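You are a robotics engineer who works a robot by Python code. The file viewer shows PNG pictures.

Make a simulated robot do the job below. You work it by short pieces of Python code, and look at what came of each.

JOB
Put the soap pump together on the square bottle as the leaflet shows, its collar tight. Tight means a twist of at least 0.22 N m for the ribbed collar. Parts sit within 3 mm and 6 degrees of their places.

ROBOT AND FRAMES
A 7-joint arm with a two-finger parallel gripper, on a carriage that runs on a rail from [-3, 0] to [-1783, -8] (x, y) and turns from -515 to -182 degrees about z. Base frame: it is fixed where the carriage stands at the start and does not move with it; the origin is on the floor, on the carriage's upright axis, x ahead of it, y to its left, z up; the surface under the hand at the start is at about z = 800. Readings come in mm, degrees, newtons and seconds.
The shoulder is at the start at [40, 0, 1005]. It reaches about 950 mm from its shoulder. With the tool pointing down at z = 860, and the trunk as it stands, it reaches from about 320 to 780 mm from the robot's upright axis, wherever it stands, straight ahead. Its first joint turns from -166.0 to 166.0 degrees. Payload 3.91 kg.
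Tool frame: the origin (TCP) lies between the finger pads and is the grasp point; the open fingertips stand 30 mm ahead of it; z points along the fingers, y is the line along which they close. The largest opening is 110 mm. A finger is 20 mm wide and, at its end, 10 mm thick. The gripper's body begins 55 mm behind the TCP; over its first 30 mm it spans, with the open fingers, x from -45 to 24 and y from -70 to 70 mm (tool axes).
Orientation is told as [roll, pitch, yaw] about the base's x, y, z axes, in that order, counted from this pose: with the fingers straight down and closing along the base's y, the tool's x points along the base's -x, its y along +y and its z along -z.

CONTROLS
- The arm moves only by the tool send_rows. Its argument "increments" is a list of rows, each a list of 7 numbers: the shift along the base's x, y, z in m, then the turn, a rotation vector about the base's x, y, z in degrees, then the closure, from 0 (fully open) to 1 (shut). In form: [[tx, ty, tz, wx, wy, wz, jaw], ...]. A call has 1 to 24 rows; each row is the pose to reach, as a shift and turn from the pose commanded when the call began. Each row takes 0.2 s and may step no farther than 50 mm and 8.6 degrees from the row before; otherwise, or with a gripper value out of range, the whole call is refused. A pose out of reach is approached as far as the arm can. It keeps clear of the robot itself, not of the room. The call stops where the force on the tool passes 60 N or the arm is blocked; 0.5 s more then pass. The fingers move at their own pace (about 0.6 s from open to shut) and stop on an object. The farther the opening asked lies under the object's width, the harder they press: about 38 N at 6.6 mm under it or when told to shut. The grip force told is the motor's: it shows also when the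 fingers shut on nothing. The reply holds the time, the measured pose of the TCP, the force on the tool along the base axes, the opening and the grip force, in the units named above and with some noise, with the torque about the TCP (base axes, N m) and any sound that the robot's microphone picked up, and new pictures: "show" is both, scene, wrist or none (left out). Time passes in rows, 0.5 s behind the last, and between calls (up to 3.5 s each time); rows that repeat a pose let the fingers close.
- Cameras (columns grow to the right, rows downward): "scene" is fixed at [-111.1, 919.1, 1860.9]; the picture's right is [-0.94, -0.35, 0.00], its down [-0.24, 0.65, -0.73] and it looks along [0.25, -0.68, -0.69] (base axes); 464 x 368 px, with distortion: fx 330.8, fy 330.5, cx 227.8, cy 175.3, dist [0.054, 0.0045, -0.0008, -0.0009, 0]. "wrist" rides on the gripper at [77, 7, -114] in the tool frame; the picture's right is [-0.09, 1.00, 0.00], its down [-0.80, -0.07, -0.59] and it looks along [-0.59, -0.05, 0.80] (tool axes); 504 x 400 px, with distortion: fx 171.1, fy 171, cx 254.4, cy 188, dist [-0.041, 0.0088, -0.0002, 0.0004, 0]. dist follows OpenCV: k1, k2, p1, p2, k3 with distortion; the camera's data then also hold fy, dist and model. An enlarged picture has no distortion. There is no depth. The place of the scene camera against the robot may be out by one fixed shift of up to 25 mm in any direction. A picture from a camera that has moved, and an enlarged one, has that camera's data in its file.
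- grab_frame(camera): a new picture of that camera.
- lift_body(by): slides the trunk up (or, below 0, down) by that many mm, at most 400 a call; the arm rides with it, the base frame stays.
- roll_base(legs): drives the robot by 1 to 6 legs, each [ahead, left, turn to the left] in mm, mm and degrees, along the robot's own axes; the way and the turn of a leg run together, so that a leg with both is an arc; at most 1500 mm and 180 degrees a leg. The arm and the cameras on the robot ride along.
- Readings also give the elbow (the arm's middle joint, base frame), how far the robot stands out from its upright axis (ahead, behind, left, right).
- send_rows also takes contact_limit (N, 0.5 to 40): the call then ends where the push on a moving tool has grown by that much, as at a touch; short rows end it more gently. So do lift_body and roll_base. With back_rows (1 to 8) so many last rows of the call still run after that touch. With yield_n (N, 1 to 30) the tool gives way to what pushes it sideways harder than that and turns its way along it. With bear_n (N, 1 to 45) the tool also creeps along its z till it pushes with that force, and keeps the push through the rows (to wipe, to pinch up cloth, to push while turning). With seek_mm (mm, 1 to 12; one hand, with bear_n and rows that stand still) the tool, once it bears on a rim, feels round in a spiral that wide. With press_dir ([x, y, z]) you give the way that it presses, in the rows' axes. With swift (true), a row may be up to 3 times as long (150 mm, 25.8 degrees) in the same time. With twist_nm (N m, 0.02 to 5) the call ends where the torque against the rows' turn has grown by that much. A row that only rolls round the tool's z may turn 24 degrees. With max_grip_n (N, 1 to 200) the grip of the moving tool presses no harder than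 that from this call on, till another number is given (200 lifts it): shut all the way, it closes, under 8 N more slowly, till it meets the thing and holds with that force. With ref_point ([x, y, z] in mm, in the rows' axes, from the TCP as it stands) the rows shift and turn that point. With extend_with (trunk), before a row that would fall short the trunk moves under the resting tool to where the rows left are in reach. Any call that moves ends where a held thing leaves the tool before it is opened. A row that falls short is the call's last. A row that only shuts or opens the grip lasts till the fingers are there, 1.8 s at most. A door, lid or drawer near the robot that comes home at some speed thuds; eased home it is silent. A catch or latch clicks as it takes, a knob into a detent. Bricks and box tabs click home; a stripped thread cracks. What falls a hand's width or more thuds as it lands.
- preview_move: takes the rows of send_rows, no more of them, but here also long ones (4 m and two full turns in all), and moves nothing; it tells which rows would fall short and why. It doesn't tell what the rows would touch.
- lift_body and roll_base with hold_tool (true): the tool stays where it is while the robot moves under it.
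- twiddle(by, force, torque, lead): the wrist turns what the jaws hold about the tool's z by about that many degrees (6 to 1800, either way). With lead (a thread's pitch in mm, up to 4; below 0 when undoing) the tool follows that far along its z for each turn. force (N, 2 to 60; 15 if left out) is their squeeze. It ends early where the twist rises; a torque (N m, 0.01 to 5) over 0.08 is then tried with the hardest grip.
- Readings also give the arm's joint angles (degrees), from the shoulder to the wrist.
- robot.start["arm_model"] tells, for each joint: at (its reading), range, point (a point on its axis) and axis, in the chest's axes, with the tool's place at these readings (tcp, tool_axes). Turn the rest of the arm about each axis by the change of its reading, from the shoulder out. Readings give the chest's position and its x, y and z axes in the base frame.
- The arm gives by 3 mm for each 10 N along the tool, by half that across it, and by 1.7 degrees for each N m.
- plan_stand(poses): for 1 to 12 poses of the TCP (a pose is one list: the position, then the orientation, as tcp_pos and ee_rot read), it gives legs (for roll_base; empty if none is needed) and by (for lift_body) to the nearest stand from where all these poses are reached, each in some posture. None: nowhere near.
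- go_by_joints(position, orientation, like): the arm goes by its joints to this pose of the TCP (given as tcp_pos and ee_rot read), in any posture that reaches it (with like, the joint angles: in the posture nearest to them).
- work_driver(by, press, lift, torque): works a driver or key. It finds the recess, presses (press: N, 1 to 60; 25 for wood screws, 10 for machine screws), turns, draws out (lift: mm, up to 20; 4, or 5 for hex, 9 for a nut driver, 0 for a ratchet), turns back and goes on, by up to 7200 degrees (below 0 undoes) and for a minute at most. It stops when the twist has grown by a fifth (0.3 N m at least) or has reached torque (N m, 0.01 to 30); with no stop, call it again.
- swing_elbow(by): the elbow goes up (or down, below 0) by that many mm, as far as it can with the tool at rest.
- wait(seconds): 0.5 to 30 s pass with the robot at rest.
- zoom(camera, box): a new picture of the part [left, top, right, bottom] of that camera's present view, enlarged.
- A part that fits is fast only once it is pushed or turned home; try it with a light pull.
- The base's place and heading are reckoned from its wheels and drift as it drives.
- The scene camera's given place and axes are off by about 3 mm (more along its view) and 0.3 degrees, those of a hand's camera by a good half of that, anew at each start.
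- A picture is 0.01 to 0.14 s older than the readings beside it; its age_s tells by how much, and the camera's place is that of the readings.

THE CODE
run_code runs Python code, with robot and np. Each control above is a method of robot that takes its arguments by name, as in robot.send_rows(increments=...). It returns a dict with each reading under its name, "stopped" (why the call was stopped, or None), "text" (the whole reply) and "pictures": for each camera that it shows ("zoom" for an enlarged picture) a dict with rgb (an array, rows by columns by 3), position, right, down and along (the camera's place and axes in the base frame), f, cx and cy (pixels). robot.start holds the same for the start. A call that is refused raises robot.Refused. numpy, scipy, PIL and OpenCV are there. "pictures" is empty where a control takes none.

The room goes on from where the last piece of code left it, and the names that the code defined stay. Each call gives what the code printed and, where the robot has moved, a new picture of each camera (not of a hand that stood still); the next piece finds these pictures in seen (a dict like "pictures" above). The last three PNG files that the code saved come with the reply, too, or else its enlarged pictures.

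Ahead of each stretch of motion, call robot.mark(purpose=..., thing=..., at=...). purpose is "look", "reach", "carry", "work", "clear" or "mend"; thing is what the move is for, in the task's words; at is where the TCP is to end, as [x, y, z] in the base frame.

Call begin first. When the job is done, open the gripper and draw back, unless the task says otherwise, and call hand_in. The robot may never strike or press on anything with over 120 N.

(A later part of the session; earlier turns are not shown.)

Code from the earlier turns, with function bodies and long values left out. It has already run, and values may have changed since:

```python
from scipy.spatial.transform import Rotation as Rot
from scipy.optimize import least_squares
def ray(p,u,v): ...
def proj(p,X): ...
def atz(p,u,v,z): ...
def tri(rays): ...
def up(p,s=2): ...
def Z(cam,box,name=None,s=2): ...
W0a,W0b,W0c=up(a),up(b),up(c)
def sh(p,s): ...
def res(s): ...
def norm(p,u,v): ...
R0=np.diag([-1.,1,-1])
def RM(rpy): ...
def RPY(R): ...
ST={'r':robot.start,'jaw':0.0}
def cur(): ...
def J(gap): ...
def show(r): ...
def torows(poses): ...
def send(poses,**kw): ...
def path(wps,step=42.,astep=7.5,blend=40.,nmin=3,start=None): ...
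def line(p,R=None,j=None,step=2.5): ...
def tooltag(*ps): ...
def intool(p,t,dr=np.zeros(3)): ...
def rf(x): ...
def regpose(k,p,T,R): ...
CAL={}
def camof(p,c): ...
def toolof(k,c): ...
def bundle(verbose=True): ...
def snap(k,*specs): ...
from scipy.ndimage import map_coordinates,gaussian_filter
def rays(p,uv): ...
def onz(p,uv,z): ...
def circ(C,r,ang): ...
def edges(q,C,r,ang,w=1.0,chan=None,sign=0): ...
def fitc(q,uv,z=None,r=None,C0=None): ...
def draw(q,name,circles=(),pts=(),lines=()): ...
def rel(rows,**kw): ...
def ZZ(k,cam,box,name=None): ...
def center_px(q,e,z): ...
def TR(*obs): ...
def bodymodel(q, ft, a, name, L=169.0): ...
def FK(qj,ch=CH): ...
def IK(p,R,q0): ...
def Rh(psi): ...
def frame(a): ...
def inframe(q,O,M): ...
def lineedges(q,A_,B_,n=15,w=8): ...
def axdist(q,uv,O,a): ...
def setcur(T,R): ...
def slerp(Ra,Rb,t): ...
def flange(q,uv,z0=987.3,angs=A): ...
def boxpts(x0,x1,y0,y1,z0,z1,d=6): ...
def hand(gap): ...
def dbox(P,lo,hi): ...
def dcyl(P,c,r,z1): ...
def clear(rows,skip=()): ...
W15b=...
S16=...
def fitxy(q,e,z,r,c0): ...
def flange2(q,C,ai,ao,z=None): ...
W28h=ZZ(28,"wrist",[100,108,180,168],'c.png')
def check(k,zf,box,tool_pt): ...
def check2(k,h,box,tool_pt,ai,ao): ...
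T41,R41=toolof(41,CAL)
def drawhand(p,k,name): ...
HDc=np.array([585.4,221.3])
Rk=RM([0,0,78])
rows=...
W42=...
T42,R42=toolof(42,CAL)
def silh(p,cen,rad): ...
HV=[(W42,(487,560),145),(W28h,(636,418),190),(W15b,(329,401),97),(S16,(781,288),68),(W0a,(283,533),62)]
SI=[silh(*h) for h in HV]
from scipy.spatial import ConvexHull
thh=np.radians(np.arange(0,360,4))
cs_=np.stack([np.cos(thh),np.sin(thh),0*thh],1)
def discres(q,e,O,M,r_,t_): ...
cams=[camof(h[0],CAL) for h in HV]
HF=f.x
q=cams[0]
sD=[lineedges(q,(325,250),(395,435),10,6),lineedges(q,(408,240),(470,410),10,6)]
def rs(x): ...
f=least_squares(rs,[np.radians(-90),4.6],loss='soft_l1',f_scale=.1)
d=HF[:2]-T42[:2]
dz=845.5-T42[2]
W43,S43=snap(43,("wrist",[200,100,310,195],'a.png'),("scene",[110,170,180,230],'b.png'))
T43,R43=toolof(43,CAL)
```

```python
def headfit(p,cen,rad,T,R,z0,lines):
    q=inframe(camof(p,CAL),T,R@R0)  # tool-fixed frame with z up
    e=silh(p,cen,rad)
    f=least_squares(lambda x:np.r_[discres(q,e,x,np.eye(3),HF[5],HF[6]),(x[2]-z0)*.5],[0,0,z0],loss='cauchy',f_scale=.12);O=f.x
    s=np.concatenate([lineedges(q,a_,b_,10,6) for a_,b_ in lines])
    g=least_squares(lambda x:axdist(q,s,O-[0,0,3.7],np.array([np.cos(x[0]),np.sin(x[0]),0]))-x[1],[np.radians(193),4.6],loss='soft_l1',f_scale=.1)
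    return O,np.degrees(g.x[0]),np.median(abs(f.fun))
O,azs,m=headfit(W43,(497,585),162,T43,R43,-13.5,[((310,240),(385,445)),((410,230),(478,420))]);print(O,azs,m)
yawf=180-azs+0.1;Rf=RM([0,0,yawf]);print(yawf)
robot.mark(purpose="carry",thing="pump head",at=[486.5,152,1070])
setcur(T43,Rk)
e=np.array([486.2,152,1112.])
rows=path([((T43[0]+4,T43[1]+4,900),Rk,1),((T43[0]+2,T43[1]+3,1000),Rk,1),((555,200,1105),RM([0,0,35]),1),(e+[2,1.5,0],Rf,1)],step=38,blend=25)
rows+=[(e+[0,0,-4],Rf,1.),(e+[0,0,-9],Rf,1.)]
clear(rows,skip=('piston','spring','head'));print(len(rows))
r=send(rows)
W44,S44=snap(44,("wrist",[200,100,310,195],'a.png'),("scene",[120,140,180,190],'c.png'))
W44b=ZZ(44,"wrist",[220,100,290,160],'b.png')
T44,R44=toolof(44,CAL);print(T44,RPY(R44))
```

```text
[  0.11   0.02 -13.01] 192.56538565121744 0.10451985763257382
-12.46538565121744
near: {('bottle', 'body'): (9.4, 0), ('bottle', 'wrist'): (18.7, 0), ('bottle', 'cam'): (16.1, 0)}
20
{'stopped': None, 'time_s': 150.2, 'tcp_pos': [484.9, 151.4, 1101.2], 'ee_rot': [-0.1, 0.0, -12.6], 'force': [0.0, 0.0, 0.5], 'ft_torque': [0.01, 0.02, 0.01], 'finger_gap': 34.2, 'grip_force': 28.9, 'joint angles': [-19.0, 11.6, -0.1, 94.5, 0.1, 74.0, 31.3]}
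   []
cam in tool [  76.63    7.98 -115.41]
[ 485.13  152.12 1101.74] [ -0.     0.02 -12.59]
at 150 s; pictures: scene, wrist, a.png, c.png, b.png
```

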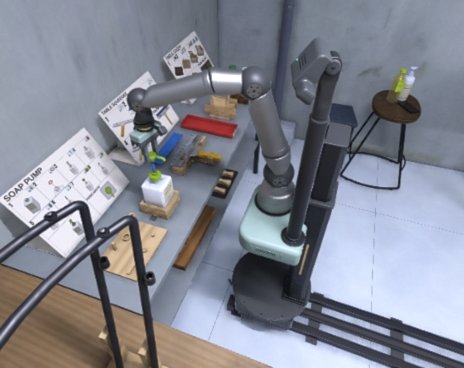

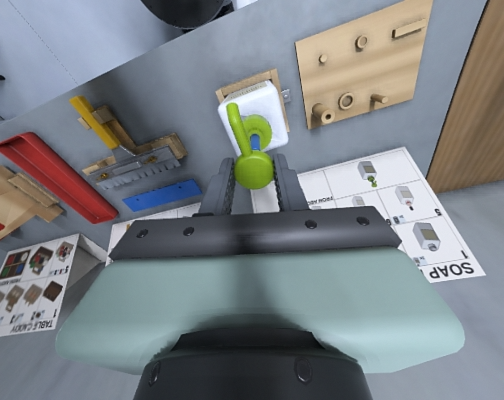

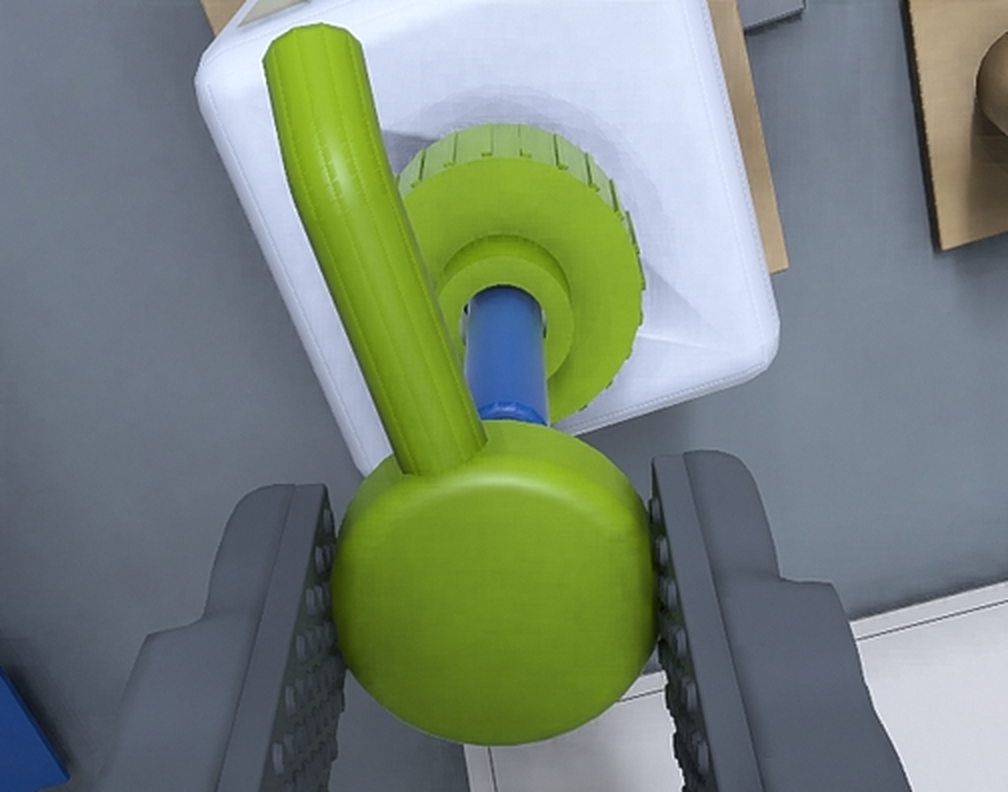

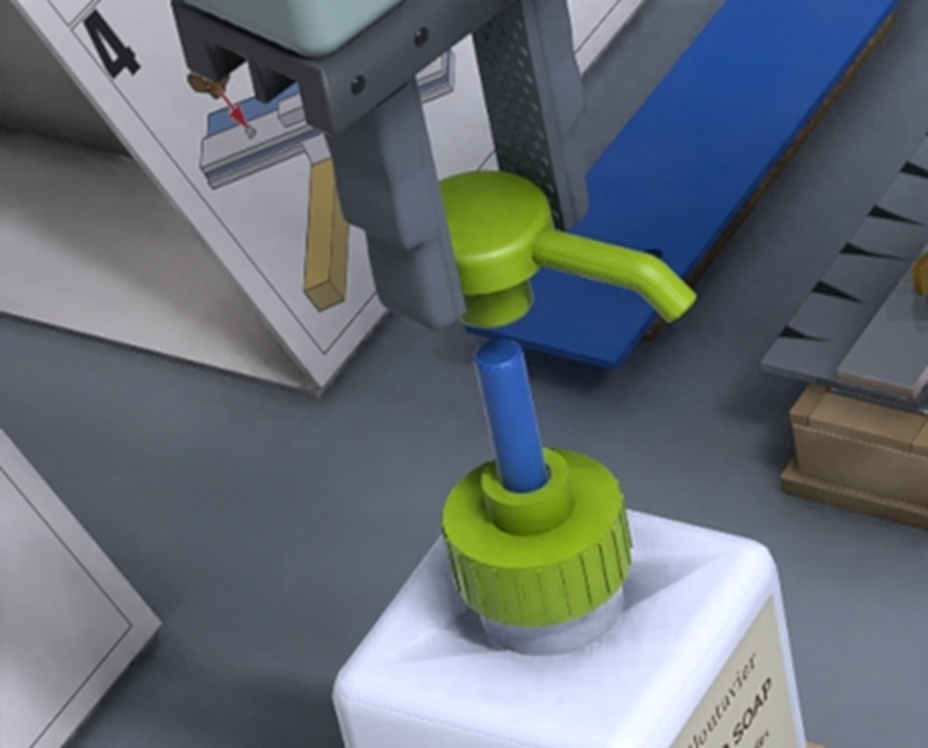

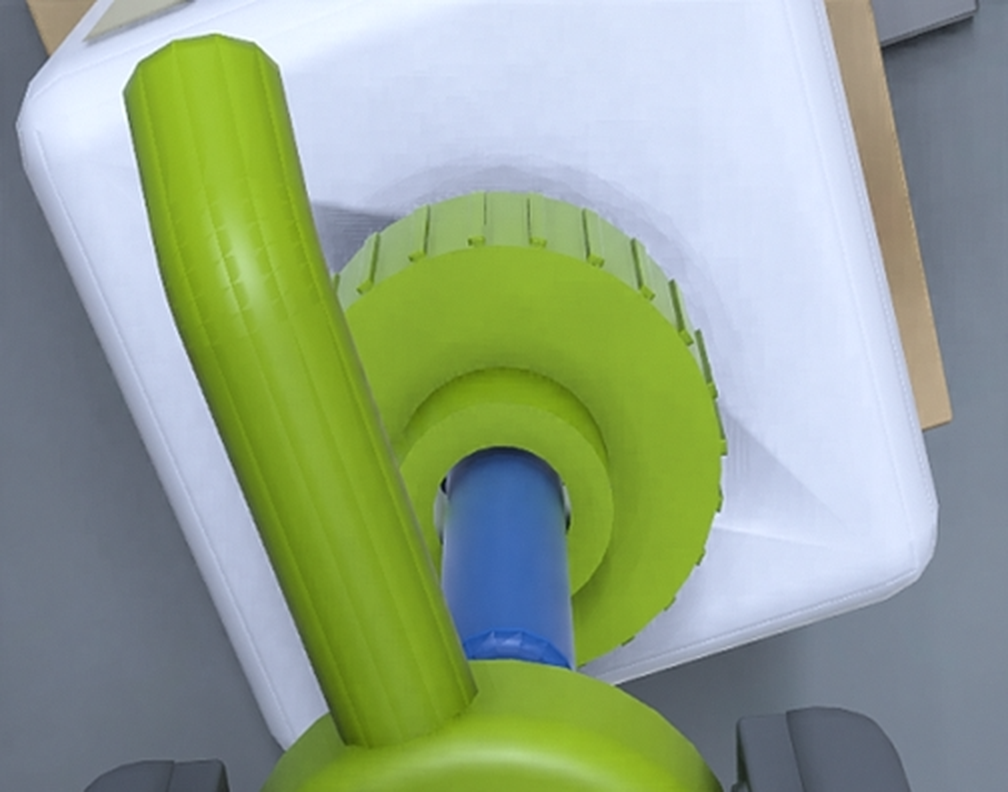

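```python
q=camof(W44b,CAL);qs=camof(S44,CAL)
sw=np.r_[lineedges(q,(567,520),(574,660),10,5),lineedges(q,(444,525),(442,570),5,4)]
ss=np.r_[lineedges(qs,(477,375),(497,465),10,4),lineedges(qs,(526,365),(544,455),10,4)]
eh=edges(q,np.array([486.5,152,1001.5]),6.75,np.arange(110,250,6),1.2);xb=fitxy(q,eh,1001.5,6.75,np.array([486.5,152]));print('boss hole',xb)
topw=np.array([(470,642),(490,632),(510,629),(535,634),(558,648)],float)
def rs(x):
    O=x[:3];aa=np.r_[x[3:5],1.];aa/=np.linalg.norm(aa);Os=O+np.r_[x[5:7],0]
    return np.r_[(axdist(q,sw,O,aa)-6)*5,(axdist(qs,ss,Os,aa)-6)*2,(np.linalg.norm(onz(q,topw,O[2]-1)[:,:2]-O[:2],axis=1)-6)*3,(proj(qs,Os)[0]-[498.5,352])/2,x[5:7]*1.5,((O-aa*(O[2]-1001.5))[:2]-xb)*2]
f=least_squares(rs,[486.5,152.5,1043,0,0,0,0],loss='soft_l1');print(f.x,np.degrees(f.x[3:5]));STEM=f.x[:3]
O2,az2,m=headfit(W44,(497,585),162,T44,R44,-13.2,[((310,240),(385,445)),((410,230),(478,420))]);print(O2,az2,az2+RPY(R44)[2])
SK=T44+R44@R0@(O-[0,0,29.7]);print('socket',SK,'d',STEM-SK)
draw(qs,'c.png',circles=[(SK,9),(STEM+np.r_[f.x[5:7],0],6)],pts=[ss]);draw(q,'b.png',circles=[(STEM-[0,0,1],6)],pts=[sw,eh,topw])
```

```text
boss hole [486.39 152.68]
[ 486.77  152.8  1043.9     0.     -0.     -0.13    0.07] [ 0.05 -0.08]
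[  0.26  -0.01 -13.3 ] 192.4958882505107 179.9084675374318
socket [ 485.22  152.11 1059.03] d [  1.55   0.69 -15.13]
at 150 s; pictures: c.png, b.png
```

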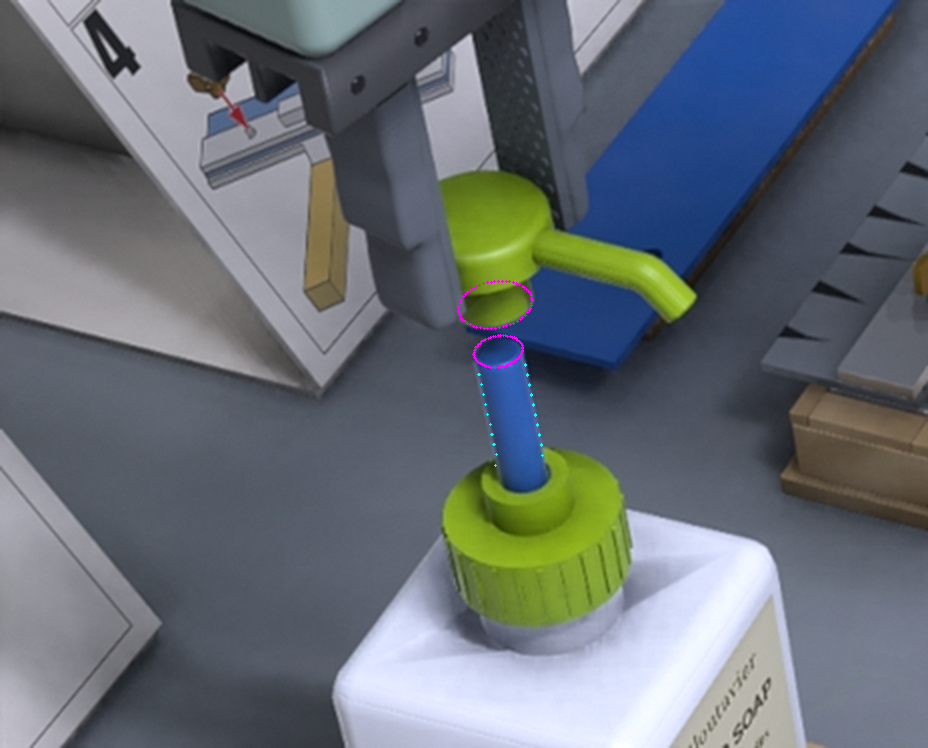

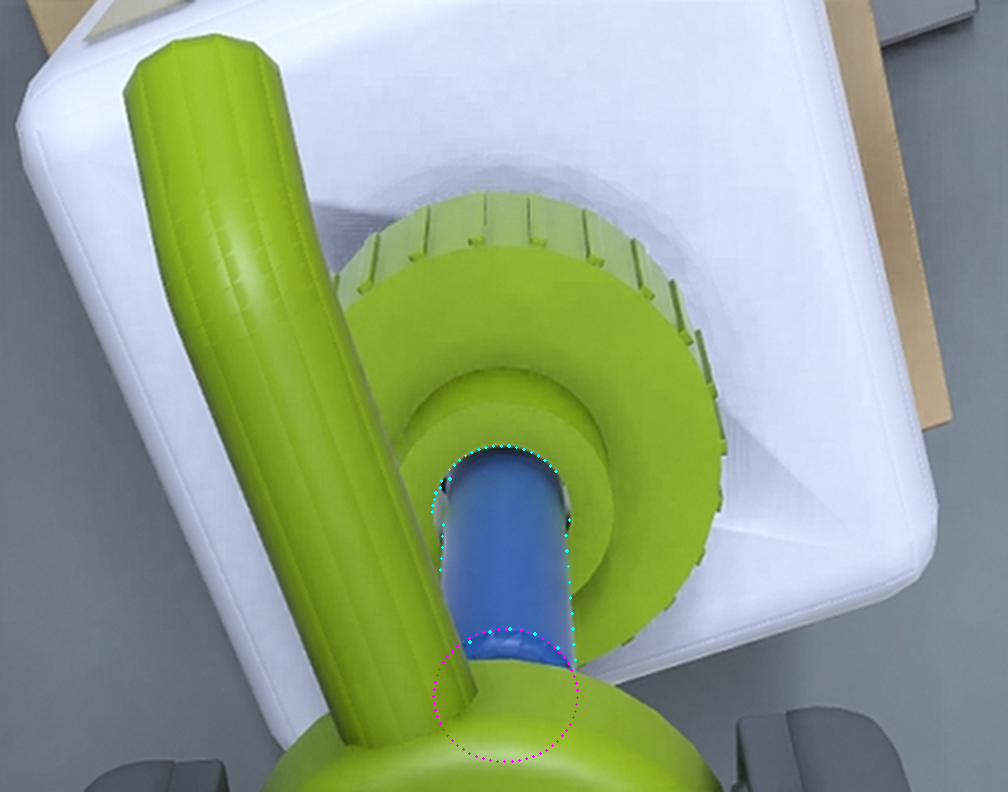

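```python
r=rel([(0.8,0.3,-3,0,0,0,1.),(1.5,0.6,-8,0,0,0,1.),(1.5,0.6,-11.5,0,0,0,1.),(1.5,0.6,-13,0,0,0,1.)])
W45,S45=snap(45,("wrist",[220,100,290,160],'b.png'),("scene",[120,140,180,190],'c.png'))
T45,R45=toolof(45,CAL);q=camof(W45,CAL);zb=1001.5+T45[2]+13-T44[2]
c=T45[:2].copy()
for it in range(3):
    eh=edges(q,np.r_[c,zb],6.75,np.arange(110,250,6),1.0);c=fitxy(q,eh,zb,6.75,c)
SK=T45+R45@R0@(O-[0,0,29.7]);st=c+STEM[:2]-xb;print('stem',st,'socket',SK,'d',st-SK[:2],RPY(R45))
draw(q,'b.png',pts=[eh],circles=[(np.r_[c,zb],11)])
```

```text
{'stopped': None, 'time_s': 151.5, 'tcp_pos': [487.3, 151.5, 1090.2], 'ee_rot': [-0.1, 0.0, -12.6], 'force': [0.2, -0.6, -0.6], 'ft_torque': [-0.01, -0.02, 0.0], 'finger_gap': 34.2, 'grip_force': 28.5, 'joint angles': [-18.9, 12.3, -0.1, 95.5, 0.1, 72.3, 31.2]}
   []
cam in tool [  75.29    7.05 -114.81]
stem [487.05 152.07] socket [ 488.23  151.58 1047.75] d [-1.17  0.49] [ -0.02  -0.02 -12.56]
at 151 s; pictures: scene, wrist, c.png, b.png
```

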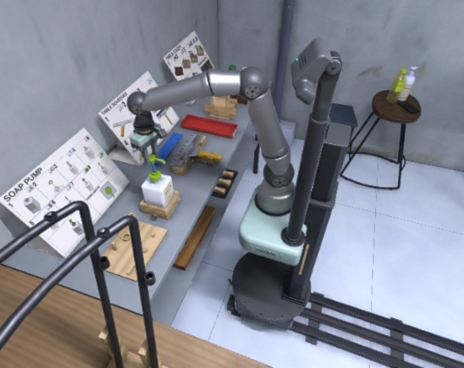

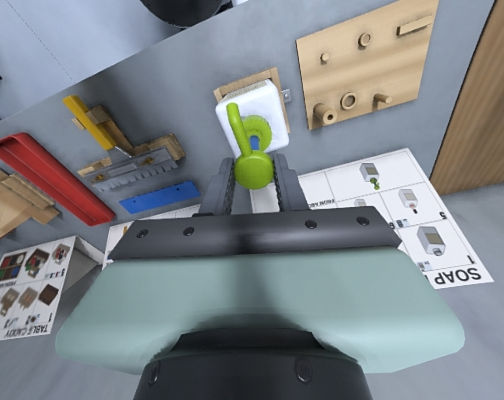

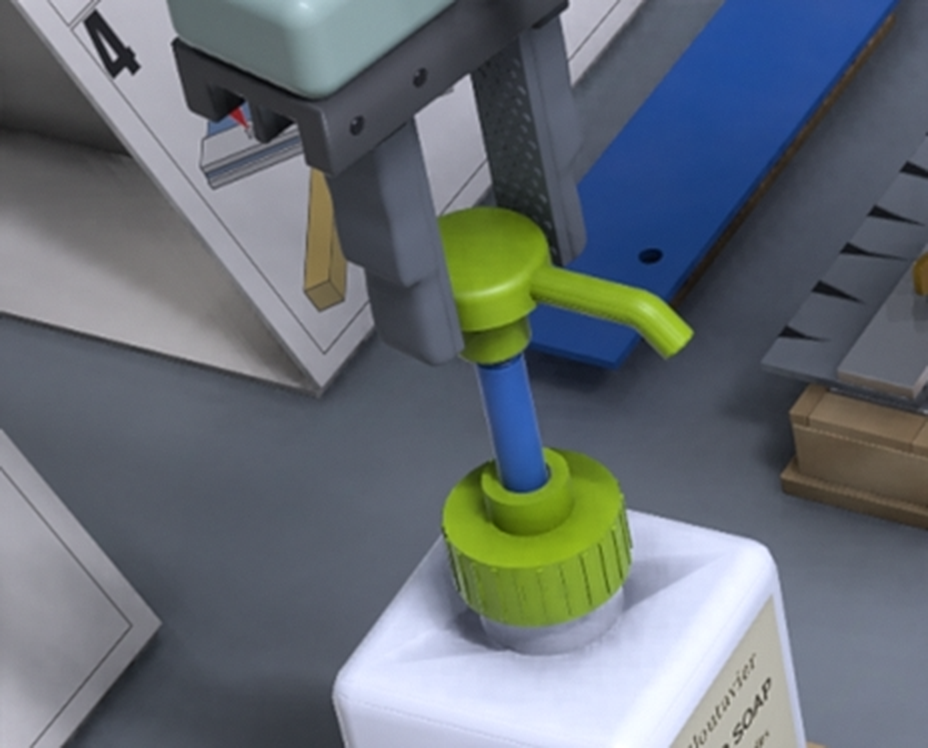

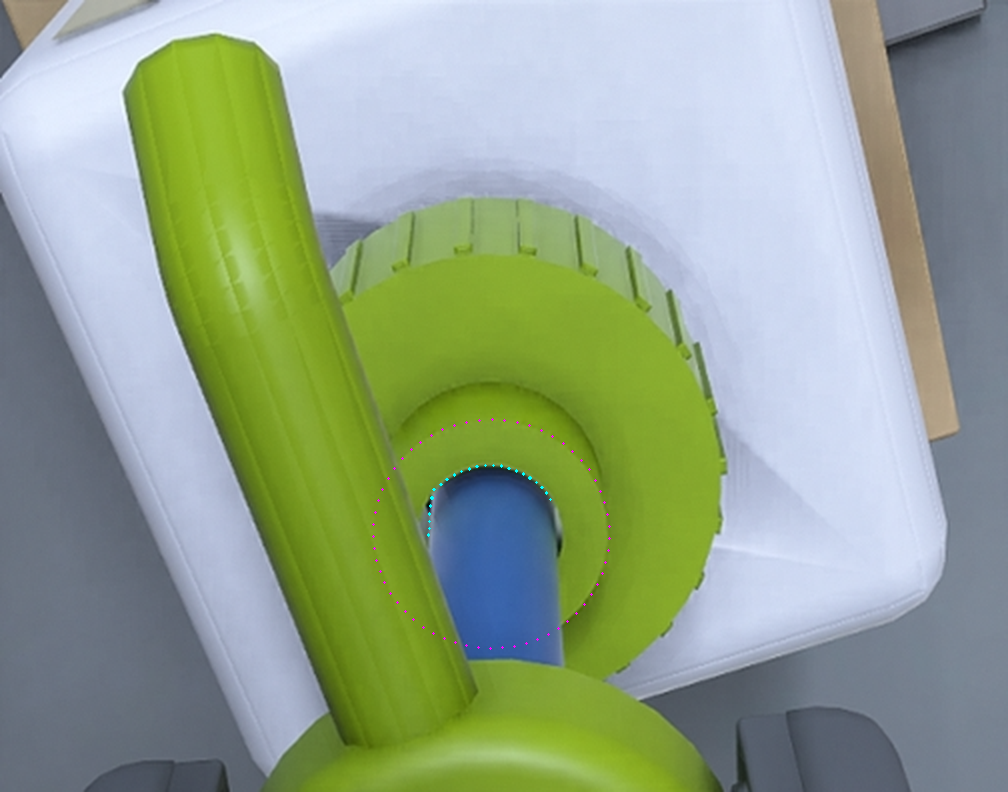

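```python
r=rel([(-0.6,0.2,-0.3,0,0,0,1.),(-1.2,0.4,-0.6,0,0,0,1.)])
W46,S46=snap(46,("wrist",[220,100,290,160],'b.png'),("scene",[120,140,180,190],'c.png'))
T46,R46=toolof(46,CAL);q=camof(W46,CAL);zb=1001.5+T46[2]+13.8-T44[2]
c=T46[:2].copy()
for it in range(3):
    eh=edges(q,np.r_[c,zb],6.75,np.arange(110,250,6),1.0);c=fitxy(q,eh,zb,6.75,c)
SK=T46+R46@R0@(O-[0,0,29.7]);st=c+STEM[:2]-xb;print('stem',st,'socket',SK,'d',st-SK[:2],RPY(R46))
```

```text
{'stopped': None, 'time_s': 152.0, 'tcp_pos': [484.8, 153.0, 1087.9], 'ee_rot': [-0.1, 0.0, -12.6], 'force': [-0.9, -0.7, -0.4], 'ft_torque': [0.04, 0.0, 0.0], 'finger_gap': 34.2, 'grip_force': 29.2, 'joint angles': [-19.0, 12.1, -0.1, 95.9, 0.0, 72.0, 31.4]}
   []
cam in tool [  75.26    6.44 -115.41]
stem [486.32 152.6 ] socket [ 485.77  152.76 1045.79] d [ 0.55 -0.16] [ -0.02  -0.07 -12.57]
at 152 s; pictures: scene, wrist, b.png, c.png
```

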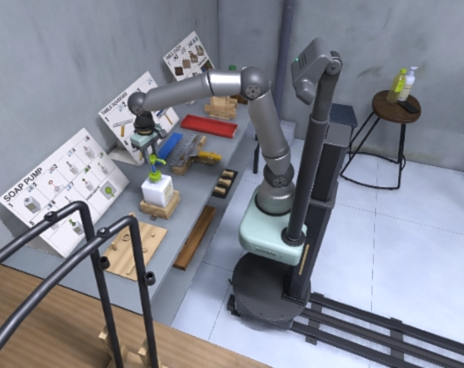

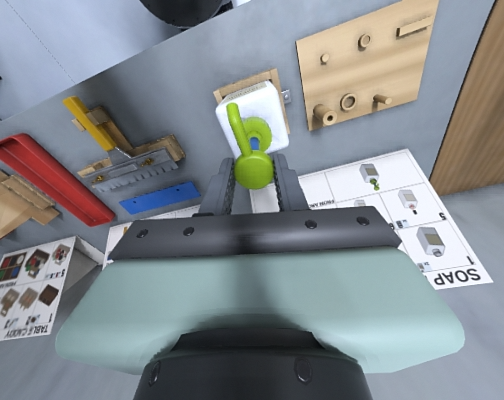

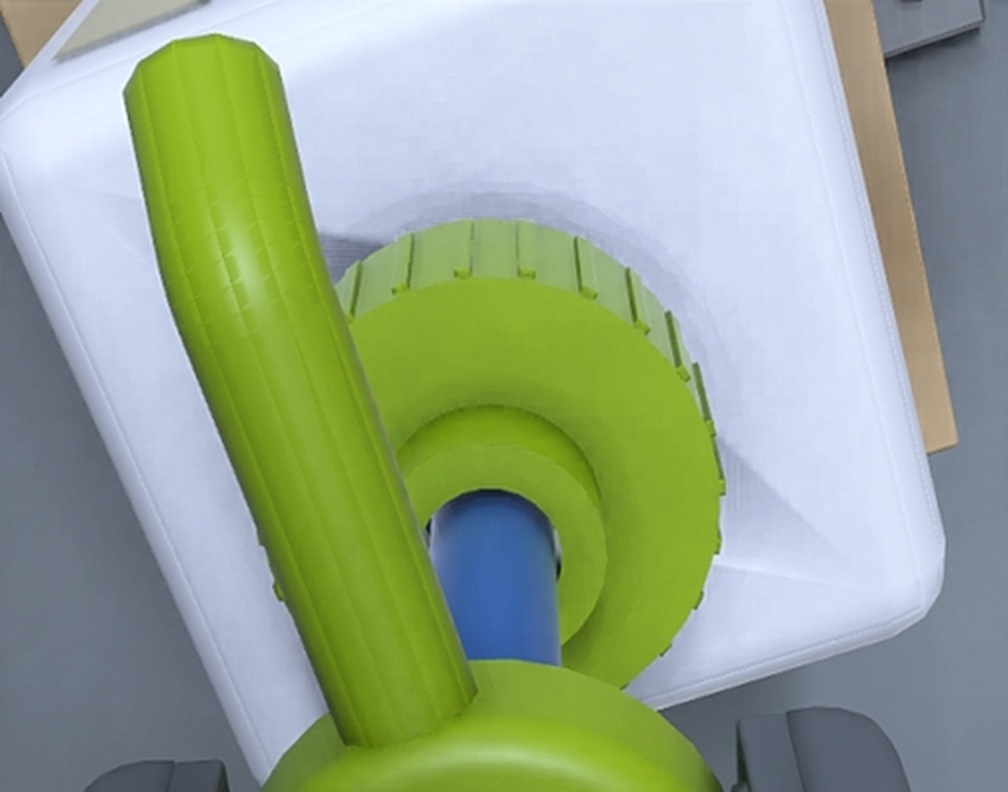

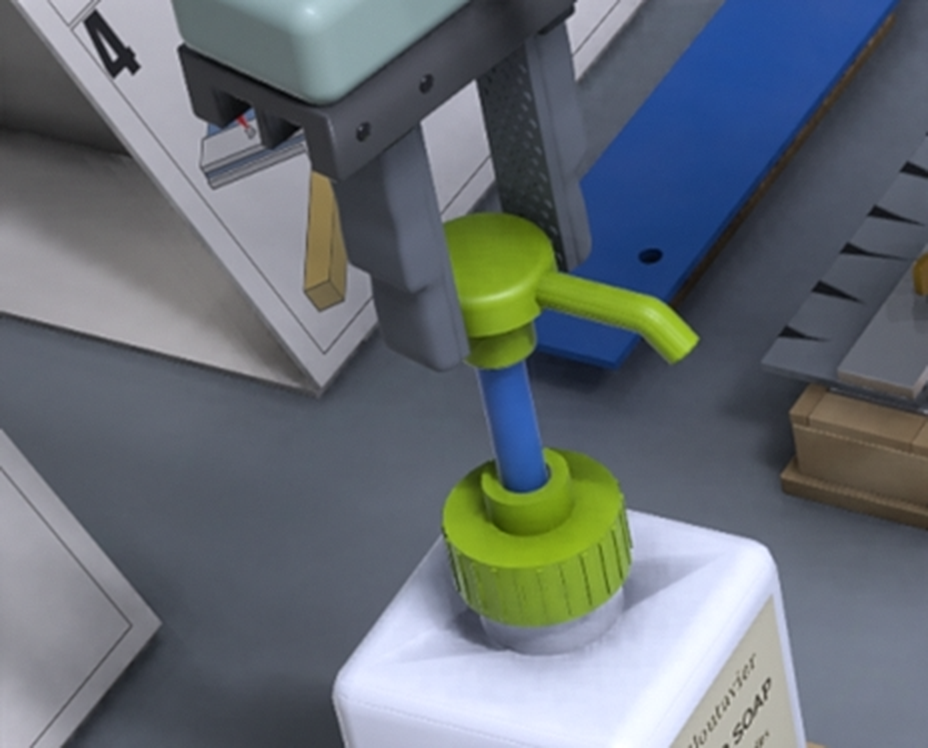

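```python
robot.mark(purpose="work",thing="pump head",at=[486.4,152.3,1070])
zs=(-0.8,-1.6,-2.5,-3.5,-4.7,-6,-7.5,-9,-10.5,-12,-13.5,-15,-16.5,-18,-19.5,-21,-22.5,-24)
r=rel([(0.2,-0.05,z,0,0,0,1.) for z in zs],contact_limit=5)
W47,S47=snap(47,("wrist",[205,100,305,190],'b.png'),("scene",[120,140,180,190],'c.png'));print(toolof(47,CAL)[0])
```

```text
{'stopped': "stopped in row 13: the force on the tool changed by as much as was asked; the commanded pose now lies on the row's line, as far along as the tool got", 'time_s': 155.1, 'tcp_pos': [485.5, 152.3, 1077.9], 'ee_rot': [-0.1, 0.0, -12.6], 'force': [0.4, 0.4, 0.2], 'ft_torque': [0.0, 0.0, 0.01], 'finger_gap': 34.2, 'grip_force': 28.6, 'joint angles': [-19.0, 12.5, 0.0, 97.2, 0.0, 70.3, 31.4]}
   []
cam in tool [  76.57    6.35 -115.51]
[ 485.62  152.24 1078.51]
at 155 s; pictures: scene, wrist, b.png, c.png
```

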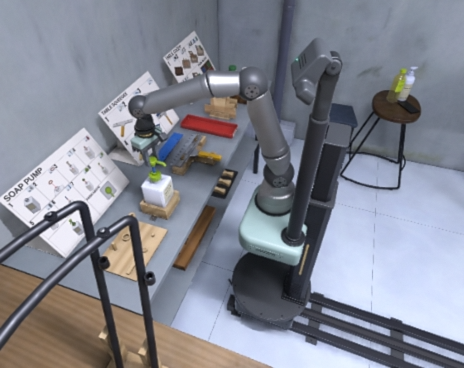

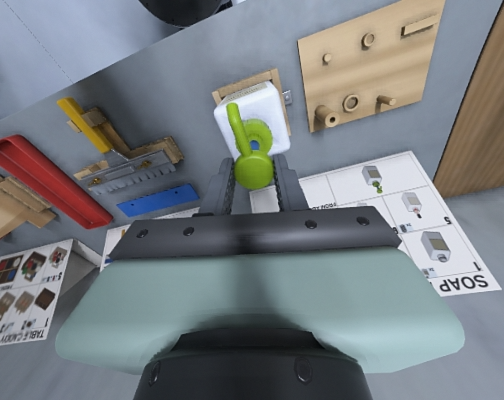

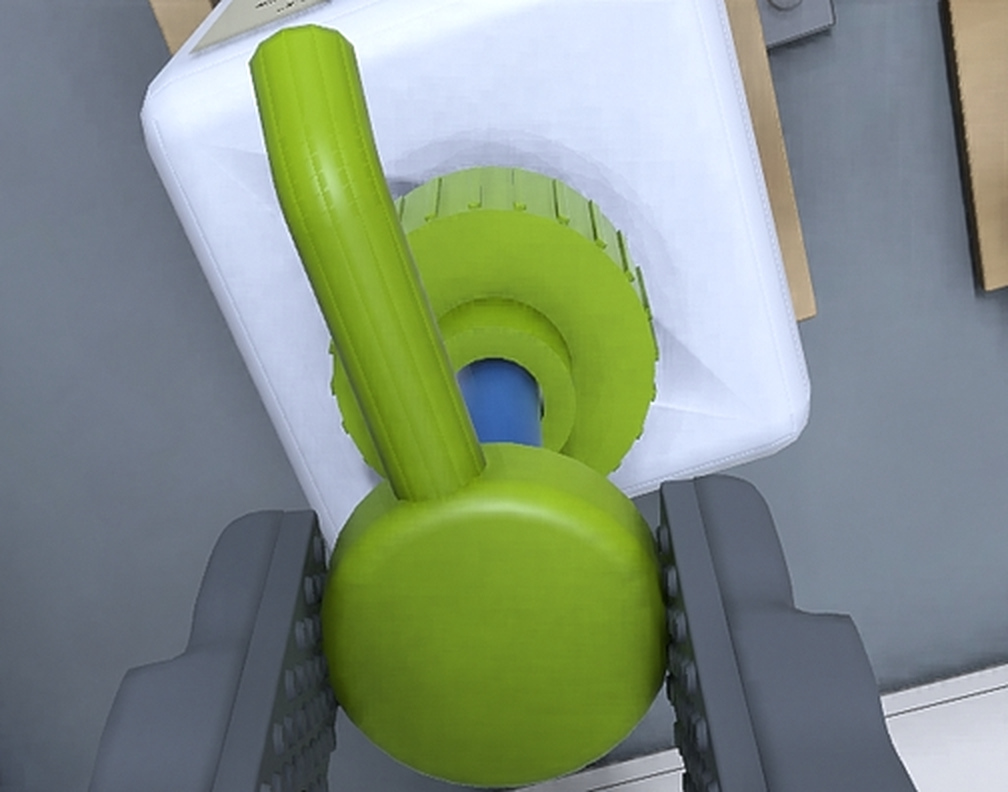

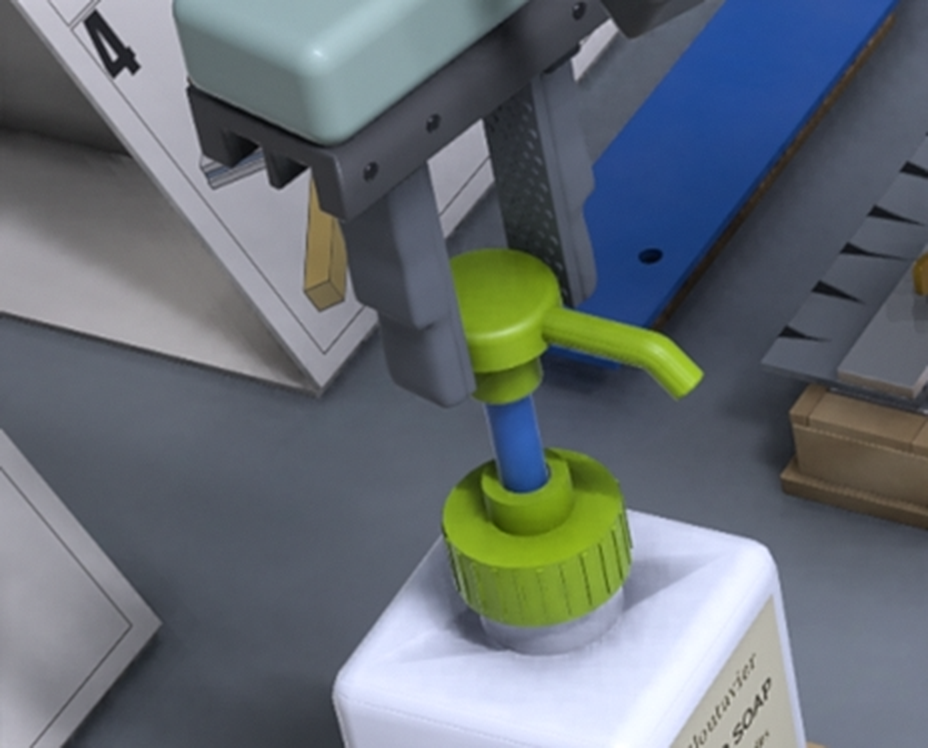

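```python
zs=np.arange(1.2,19,1.2)
r=rel([(0,0,-float(z),0,0,0,1.) for z in zs],contact_limit=22,max_grip_n=38)
print(r['text'])
W48,S48=snap(48,("wrist",[205,100,305,190],'b.png'),("scene",[120,140,180,190],'c.png'));print(toolof(48,CAL)[0])
```

```text
{'stopped': "stopped in row 15: the force on the tool changed by as much as was asked; the commanded pose now lies on the row's line, as far along as the tool got", 'time_s': 158.8, 'tcp_pos': [485.7, 152.5, 1071.3], 'ee_rot': [0.2, -0.5, -12.5], 'force': [1.0, 0.3, 3.4], 'ft_torque': [0.0, 0.02, 0.01], 'finger_gap': 34.0, 'grip_force': 37.3, 'joint angles': [-18.9, 12.6, 0.0, 98.0, 0.0, 69.0, 31.4]}
   []
time_s: 158.8
tcp_pos: [485.7, 152.5, 1071.3]
ee_rot: [0.2, -0.5, -12.5]
force: [1.0, 0.3, 3.4]
ft_torque: [0.0, 0.02, 0.01]
finger_gap: 34.0
grip_force: 37.3
joint angles: [-18.9, 12.6, 0.0, 98.0, 0.0, 69.0, 31.4]
elbow: [151.7, 36.2, 1367.6]
joints allow a turn about the tool's z of: [140.0, -210.0]
trunk travel left (down, up): [-450.0, 140.0]
robot x, y, heading: [0.6, -1.2, -0.0]
stands out: [534.0, 1993.0, 262.0, 209.0]
chest position: [0.8, -0.8, 1004.9]
chest axes: [[1.0, 0.0, 0.0001], [0.0, 1.0, 0.0], [-0.0001, 0.0, 1.0]]
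heard: snap
stopped in row 15: the force on the tool changed by as much as was asked; the commanded pose now lies on the row's line, as far along as the tool got
cam in tool [  75.43    8.76 -114.13]
[ 486.48  153.37 1071.15]
at 159 s; pictures: scene, wrist, b.png, c.png
```

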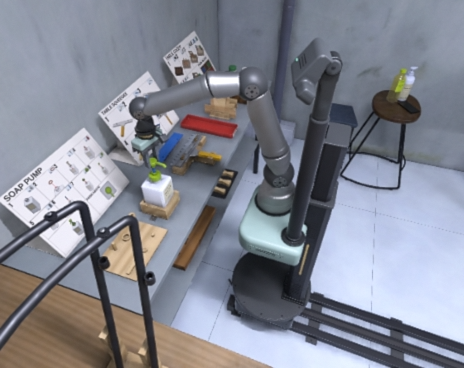

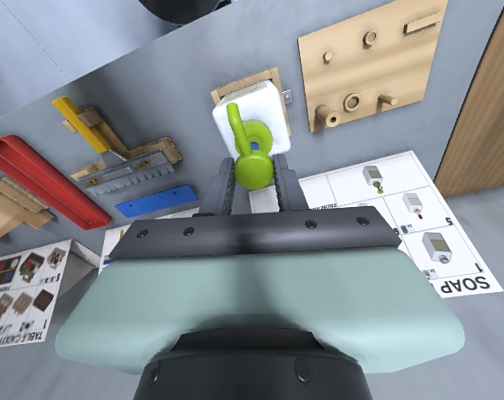

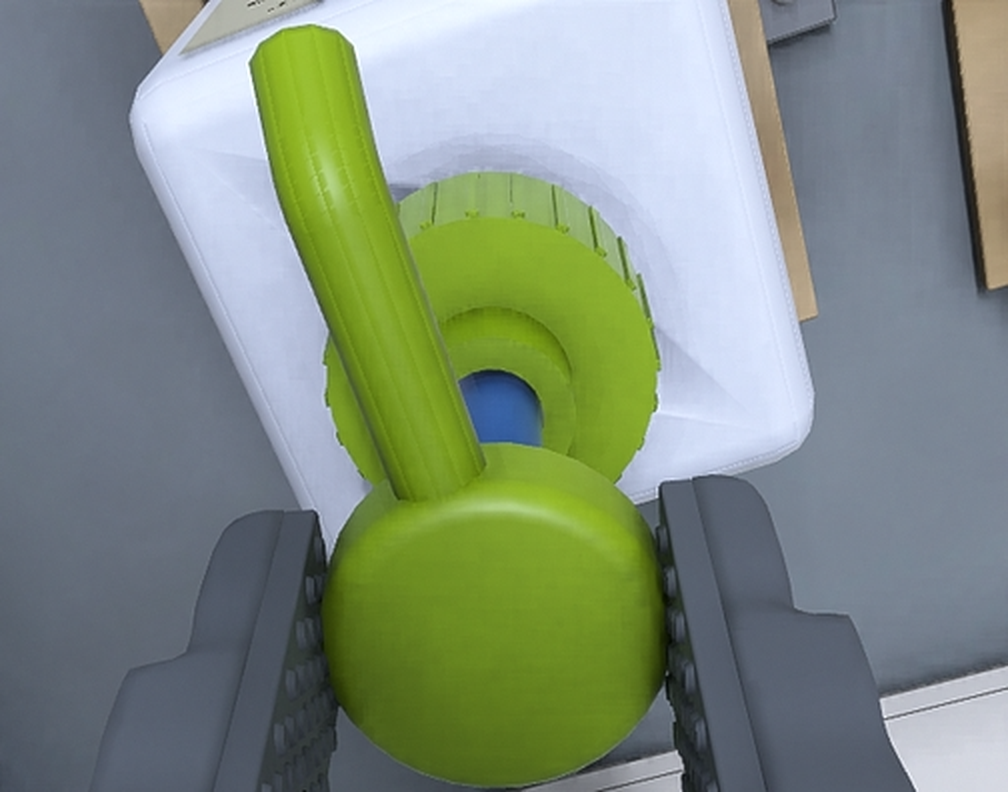

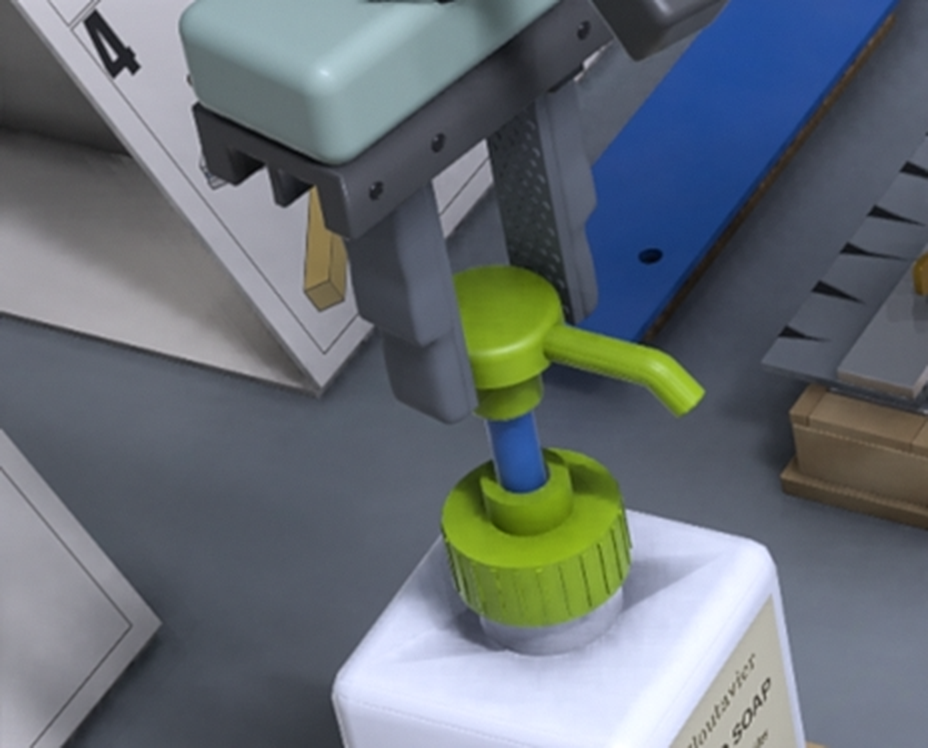

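```python
r=rel([(0,0,float(z),0,0,0,1.) for z in np.arange(1.2,12.1,1.2)],contact_limit=7)
print([l for l in r['text'].split('\n') if 'heard' in l or 'stopped' in l])
W49,S49=snap(49,("wrist",[205,100,305,190],'b.png'),("scene",[120,140,180,190],'c.png'));print(toolof(49,CAL)[0])
```

```text
{'stopped': None, 'time_s': 161.1, 'tcp_pos': [485.6, 152.6, 1082.1], 'ee_rot': [0.0, -0.1, -12.4], 'force': [-0.1, 0.8, -1.8], 'ft_torque': [0.02, 0.03, -0.04], 'finger_gap': 34.0, 'grip_force': 37.1, 'joint angles': [-18.9, 12.4, 0.0, 96.5, -0.1, 71.2, 31.4]}
   []
[]
cam in tool [  75.86    7.85 -115.03]
[ 486.07  153.04 1082.4 ]
at 161 s; pictures: scene, wrist, b.png, c.png
```

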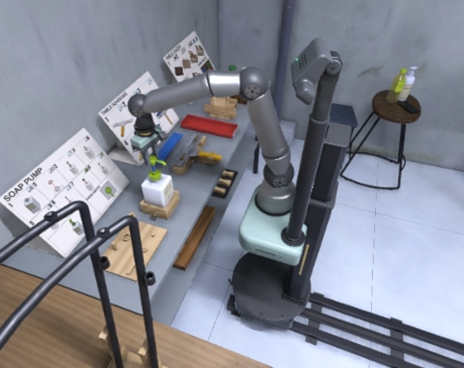

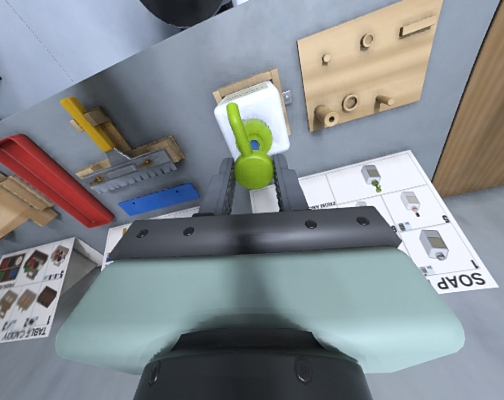

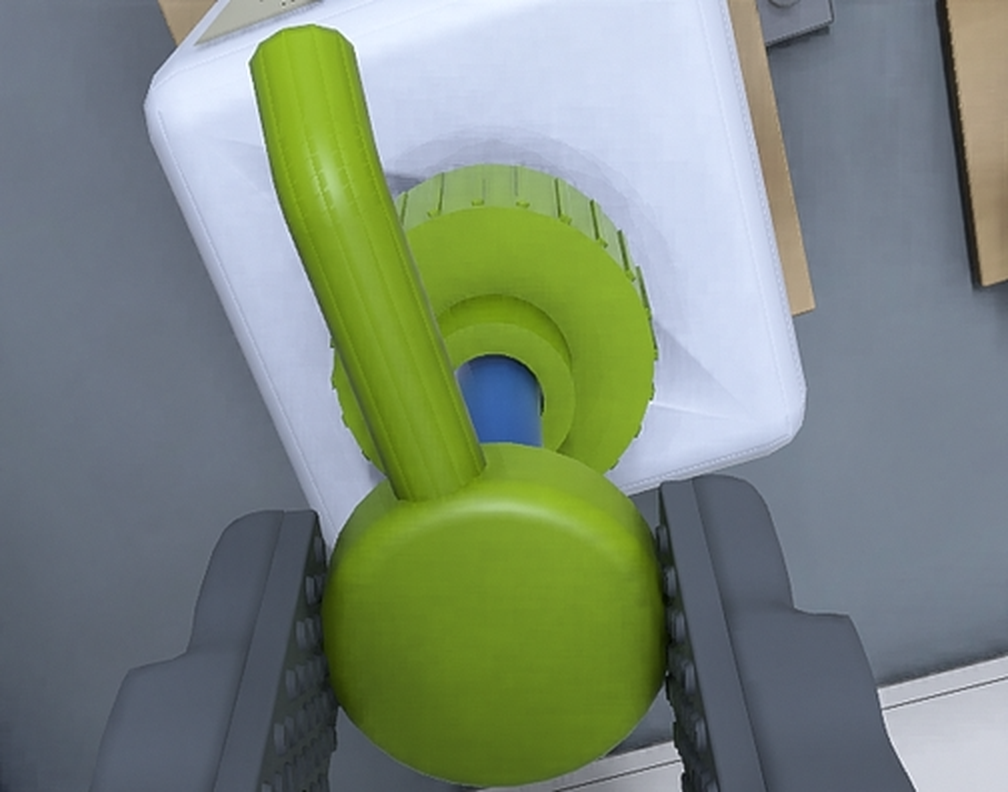

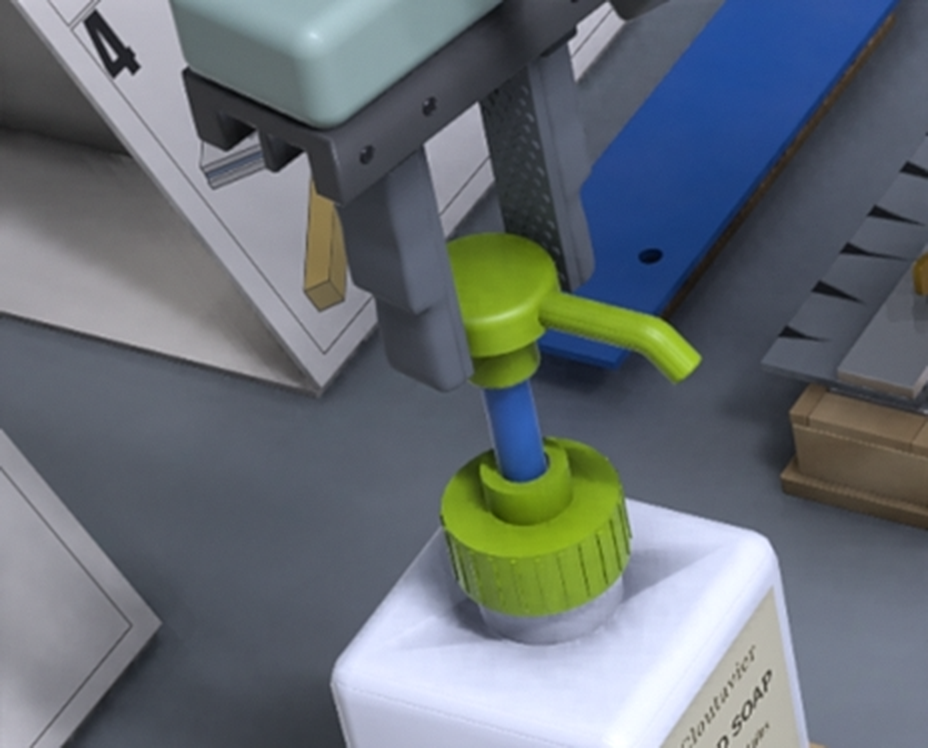

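```python
r=rel([(0,0,-float(z),0,0,0,1.) for z in (1.5,3,4.5,6.5,8.5,10,11,11.4)])
W50,S50=snap(50,("wrist",[205,100,305,190],'b.png'),("scene",[120,140,180,190],'c.png'));print(toolof(50,CAL)[0])
```

```text
{'stopped': None, 'time_s': 162.8, 'tcp_pos': [485.1, 152.6, 1071.5], 'ee_rot': [0.0, -0.1, -12.4], 'force': [-0.1, 0.4, -0.7], 'ft_torque': [-0.01, -0.02, 0.01], 'finger_gap': 34.0, 'grip_force': 37.1, 'joint angles': [-19.0, 12.7, 0.1, 97.7, -0.1, 69.6, 31.5]}
   []
cam in tool [  76.88    7.83 -115.93]
[ 485.06  153.08 1072.25]
at 163 s; pictures: scene, wrist, b.png, c.png
```

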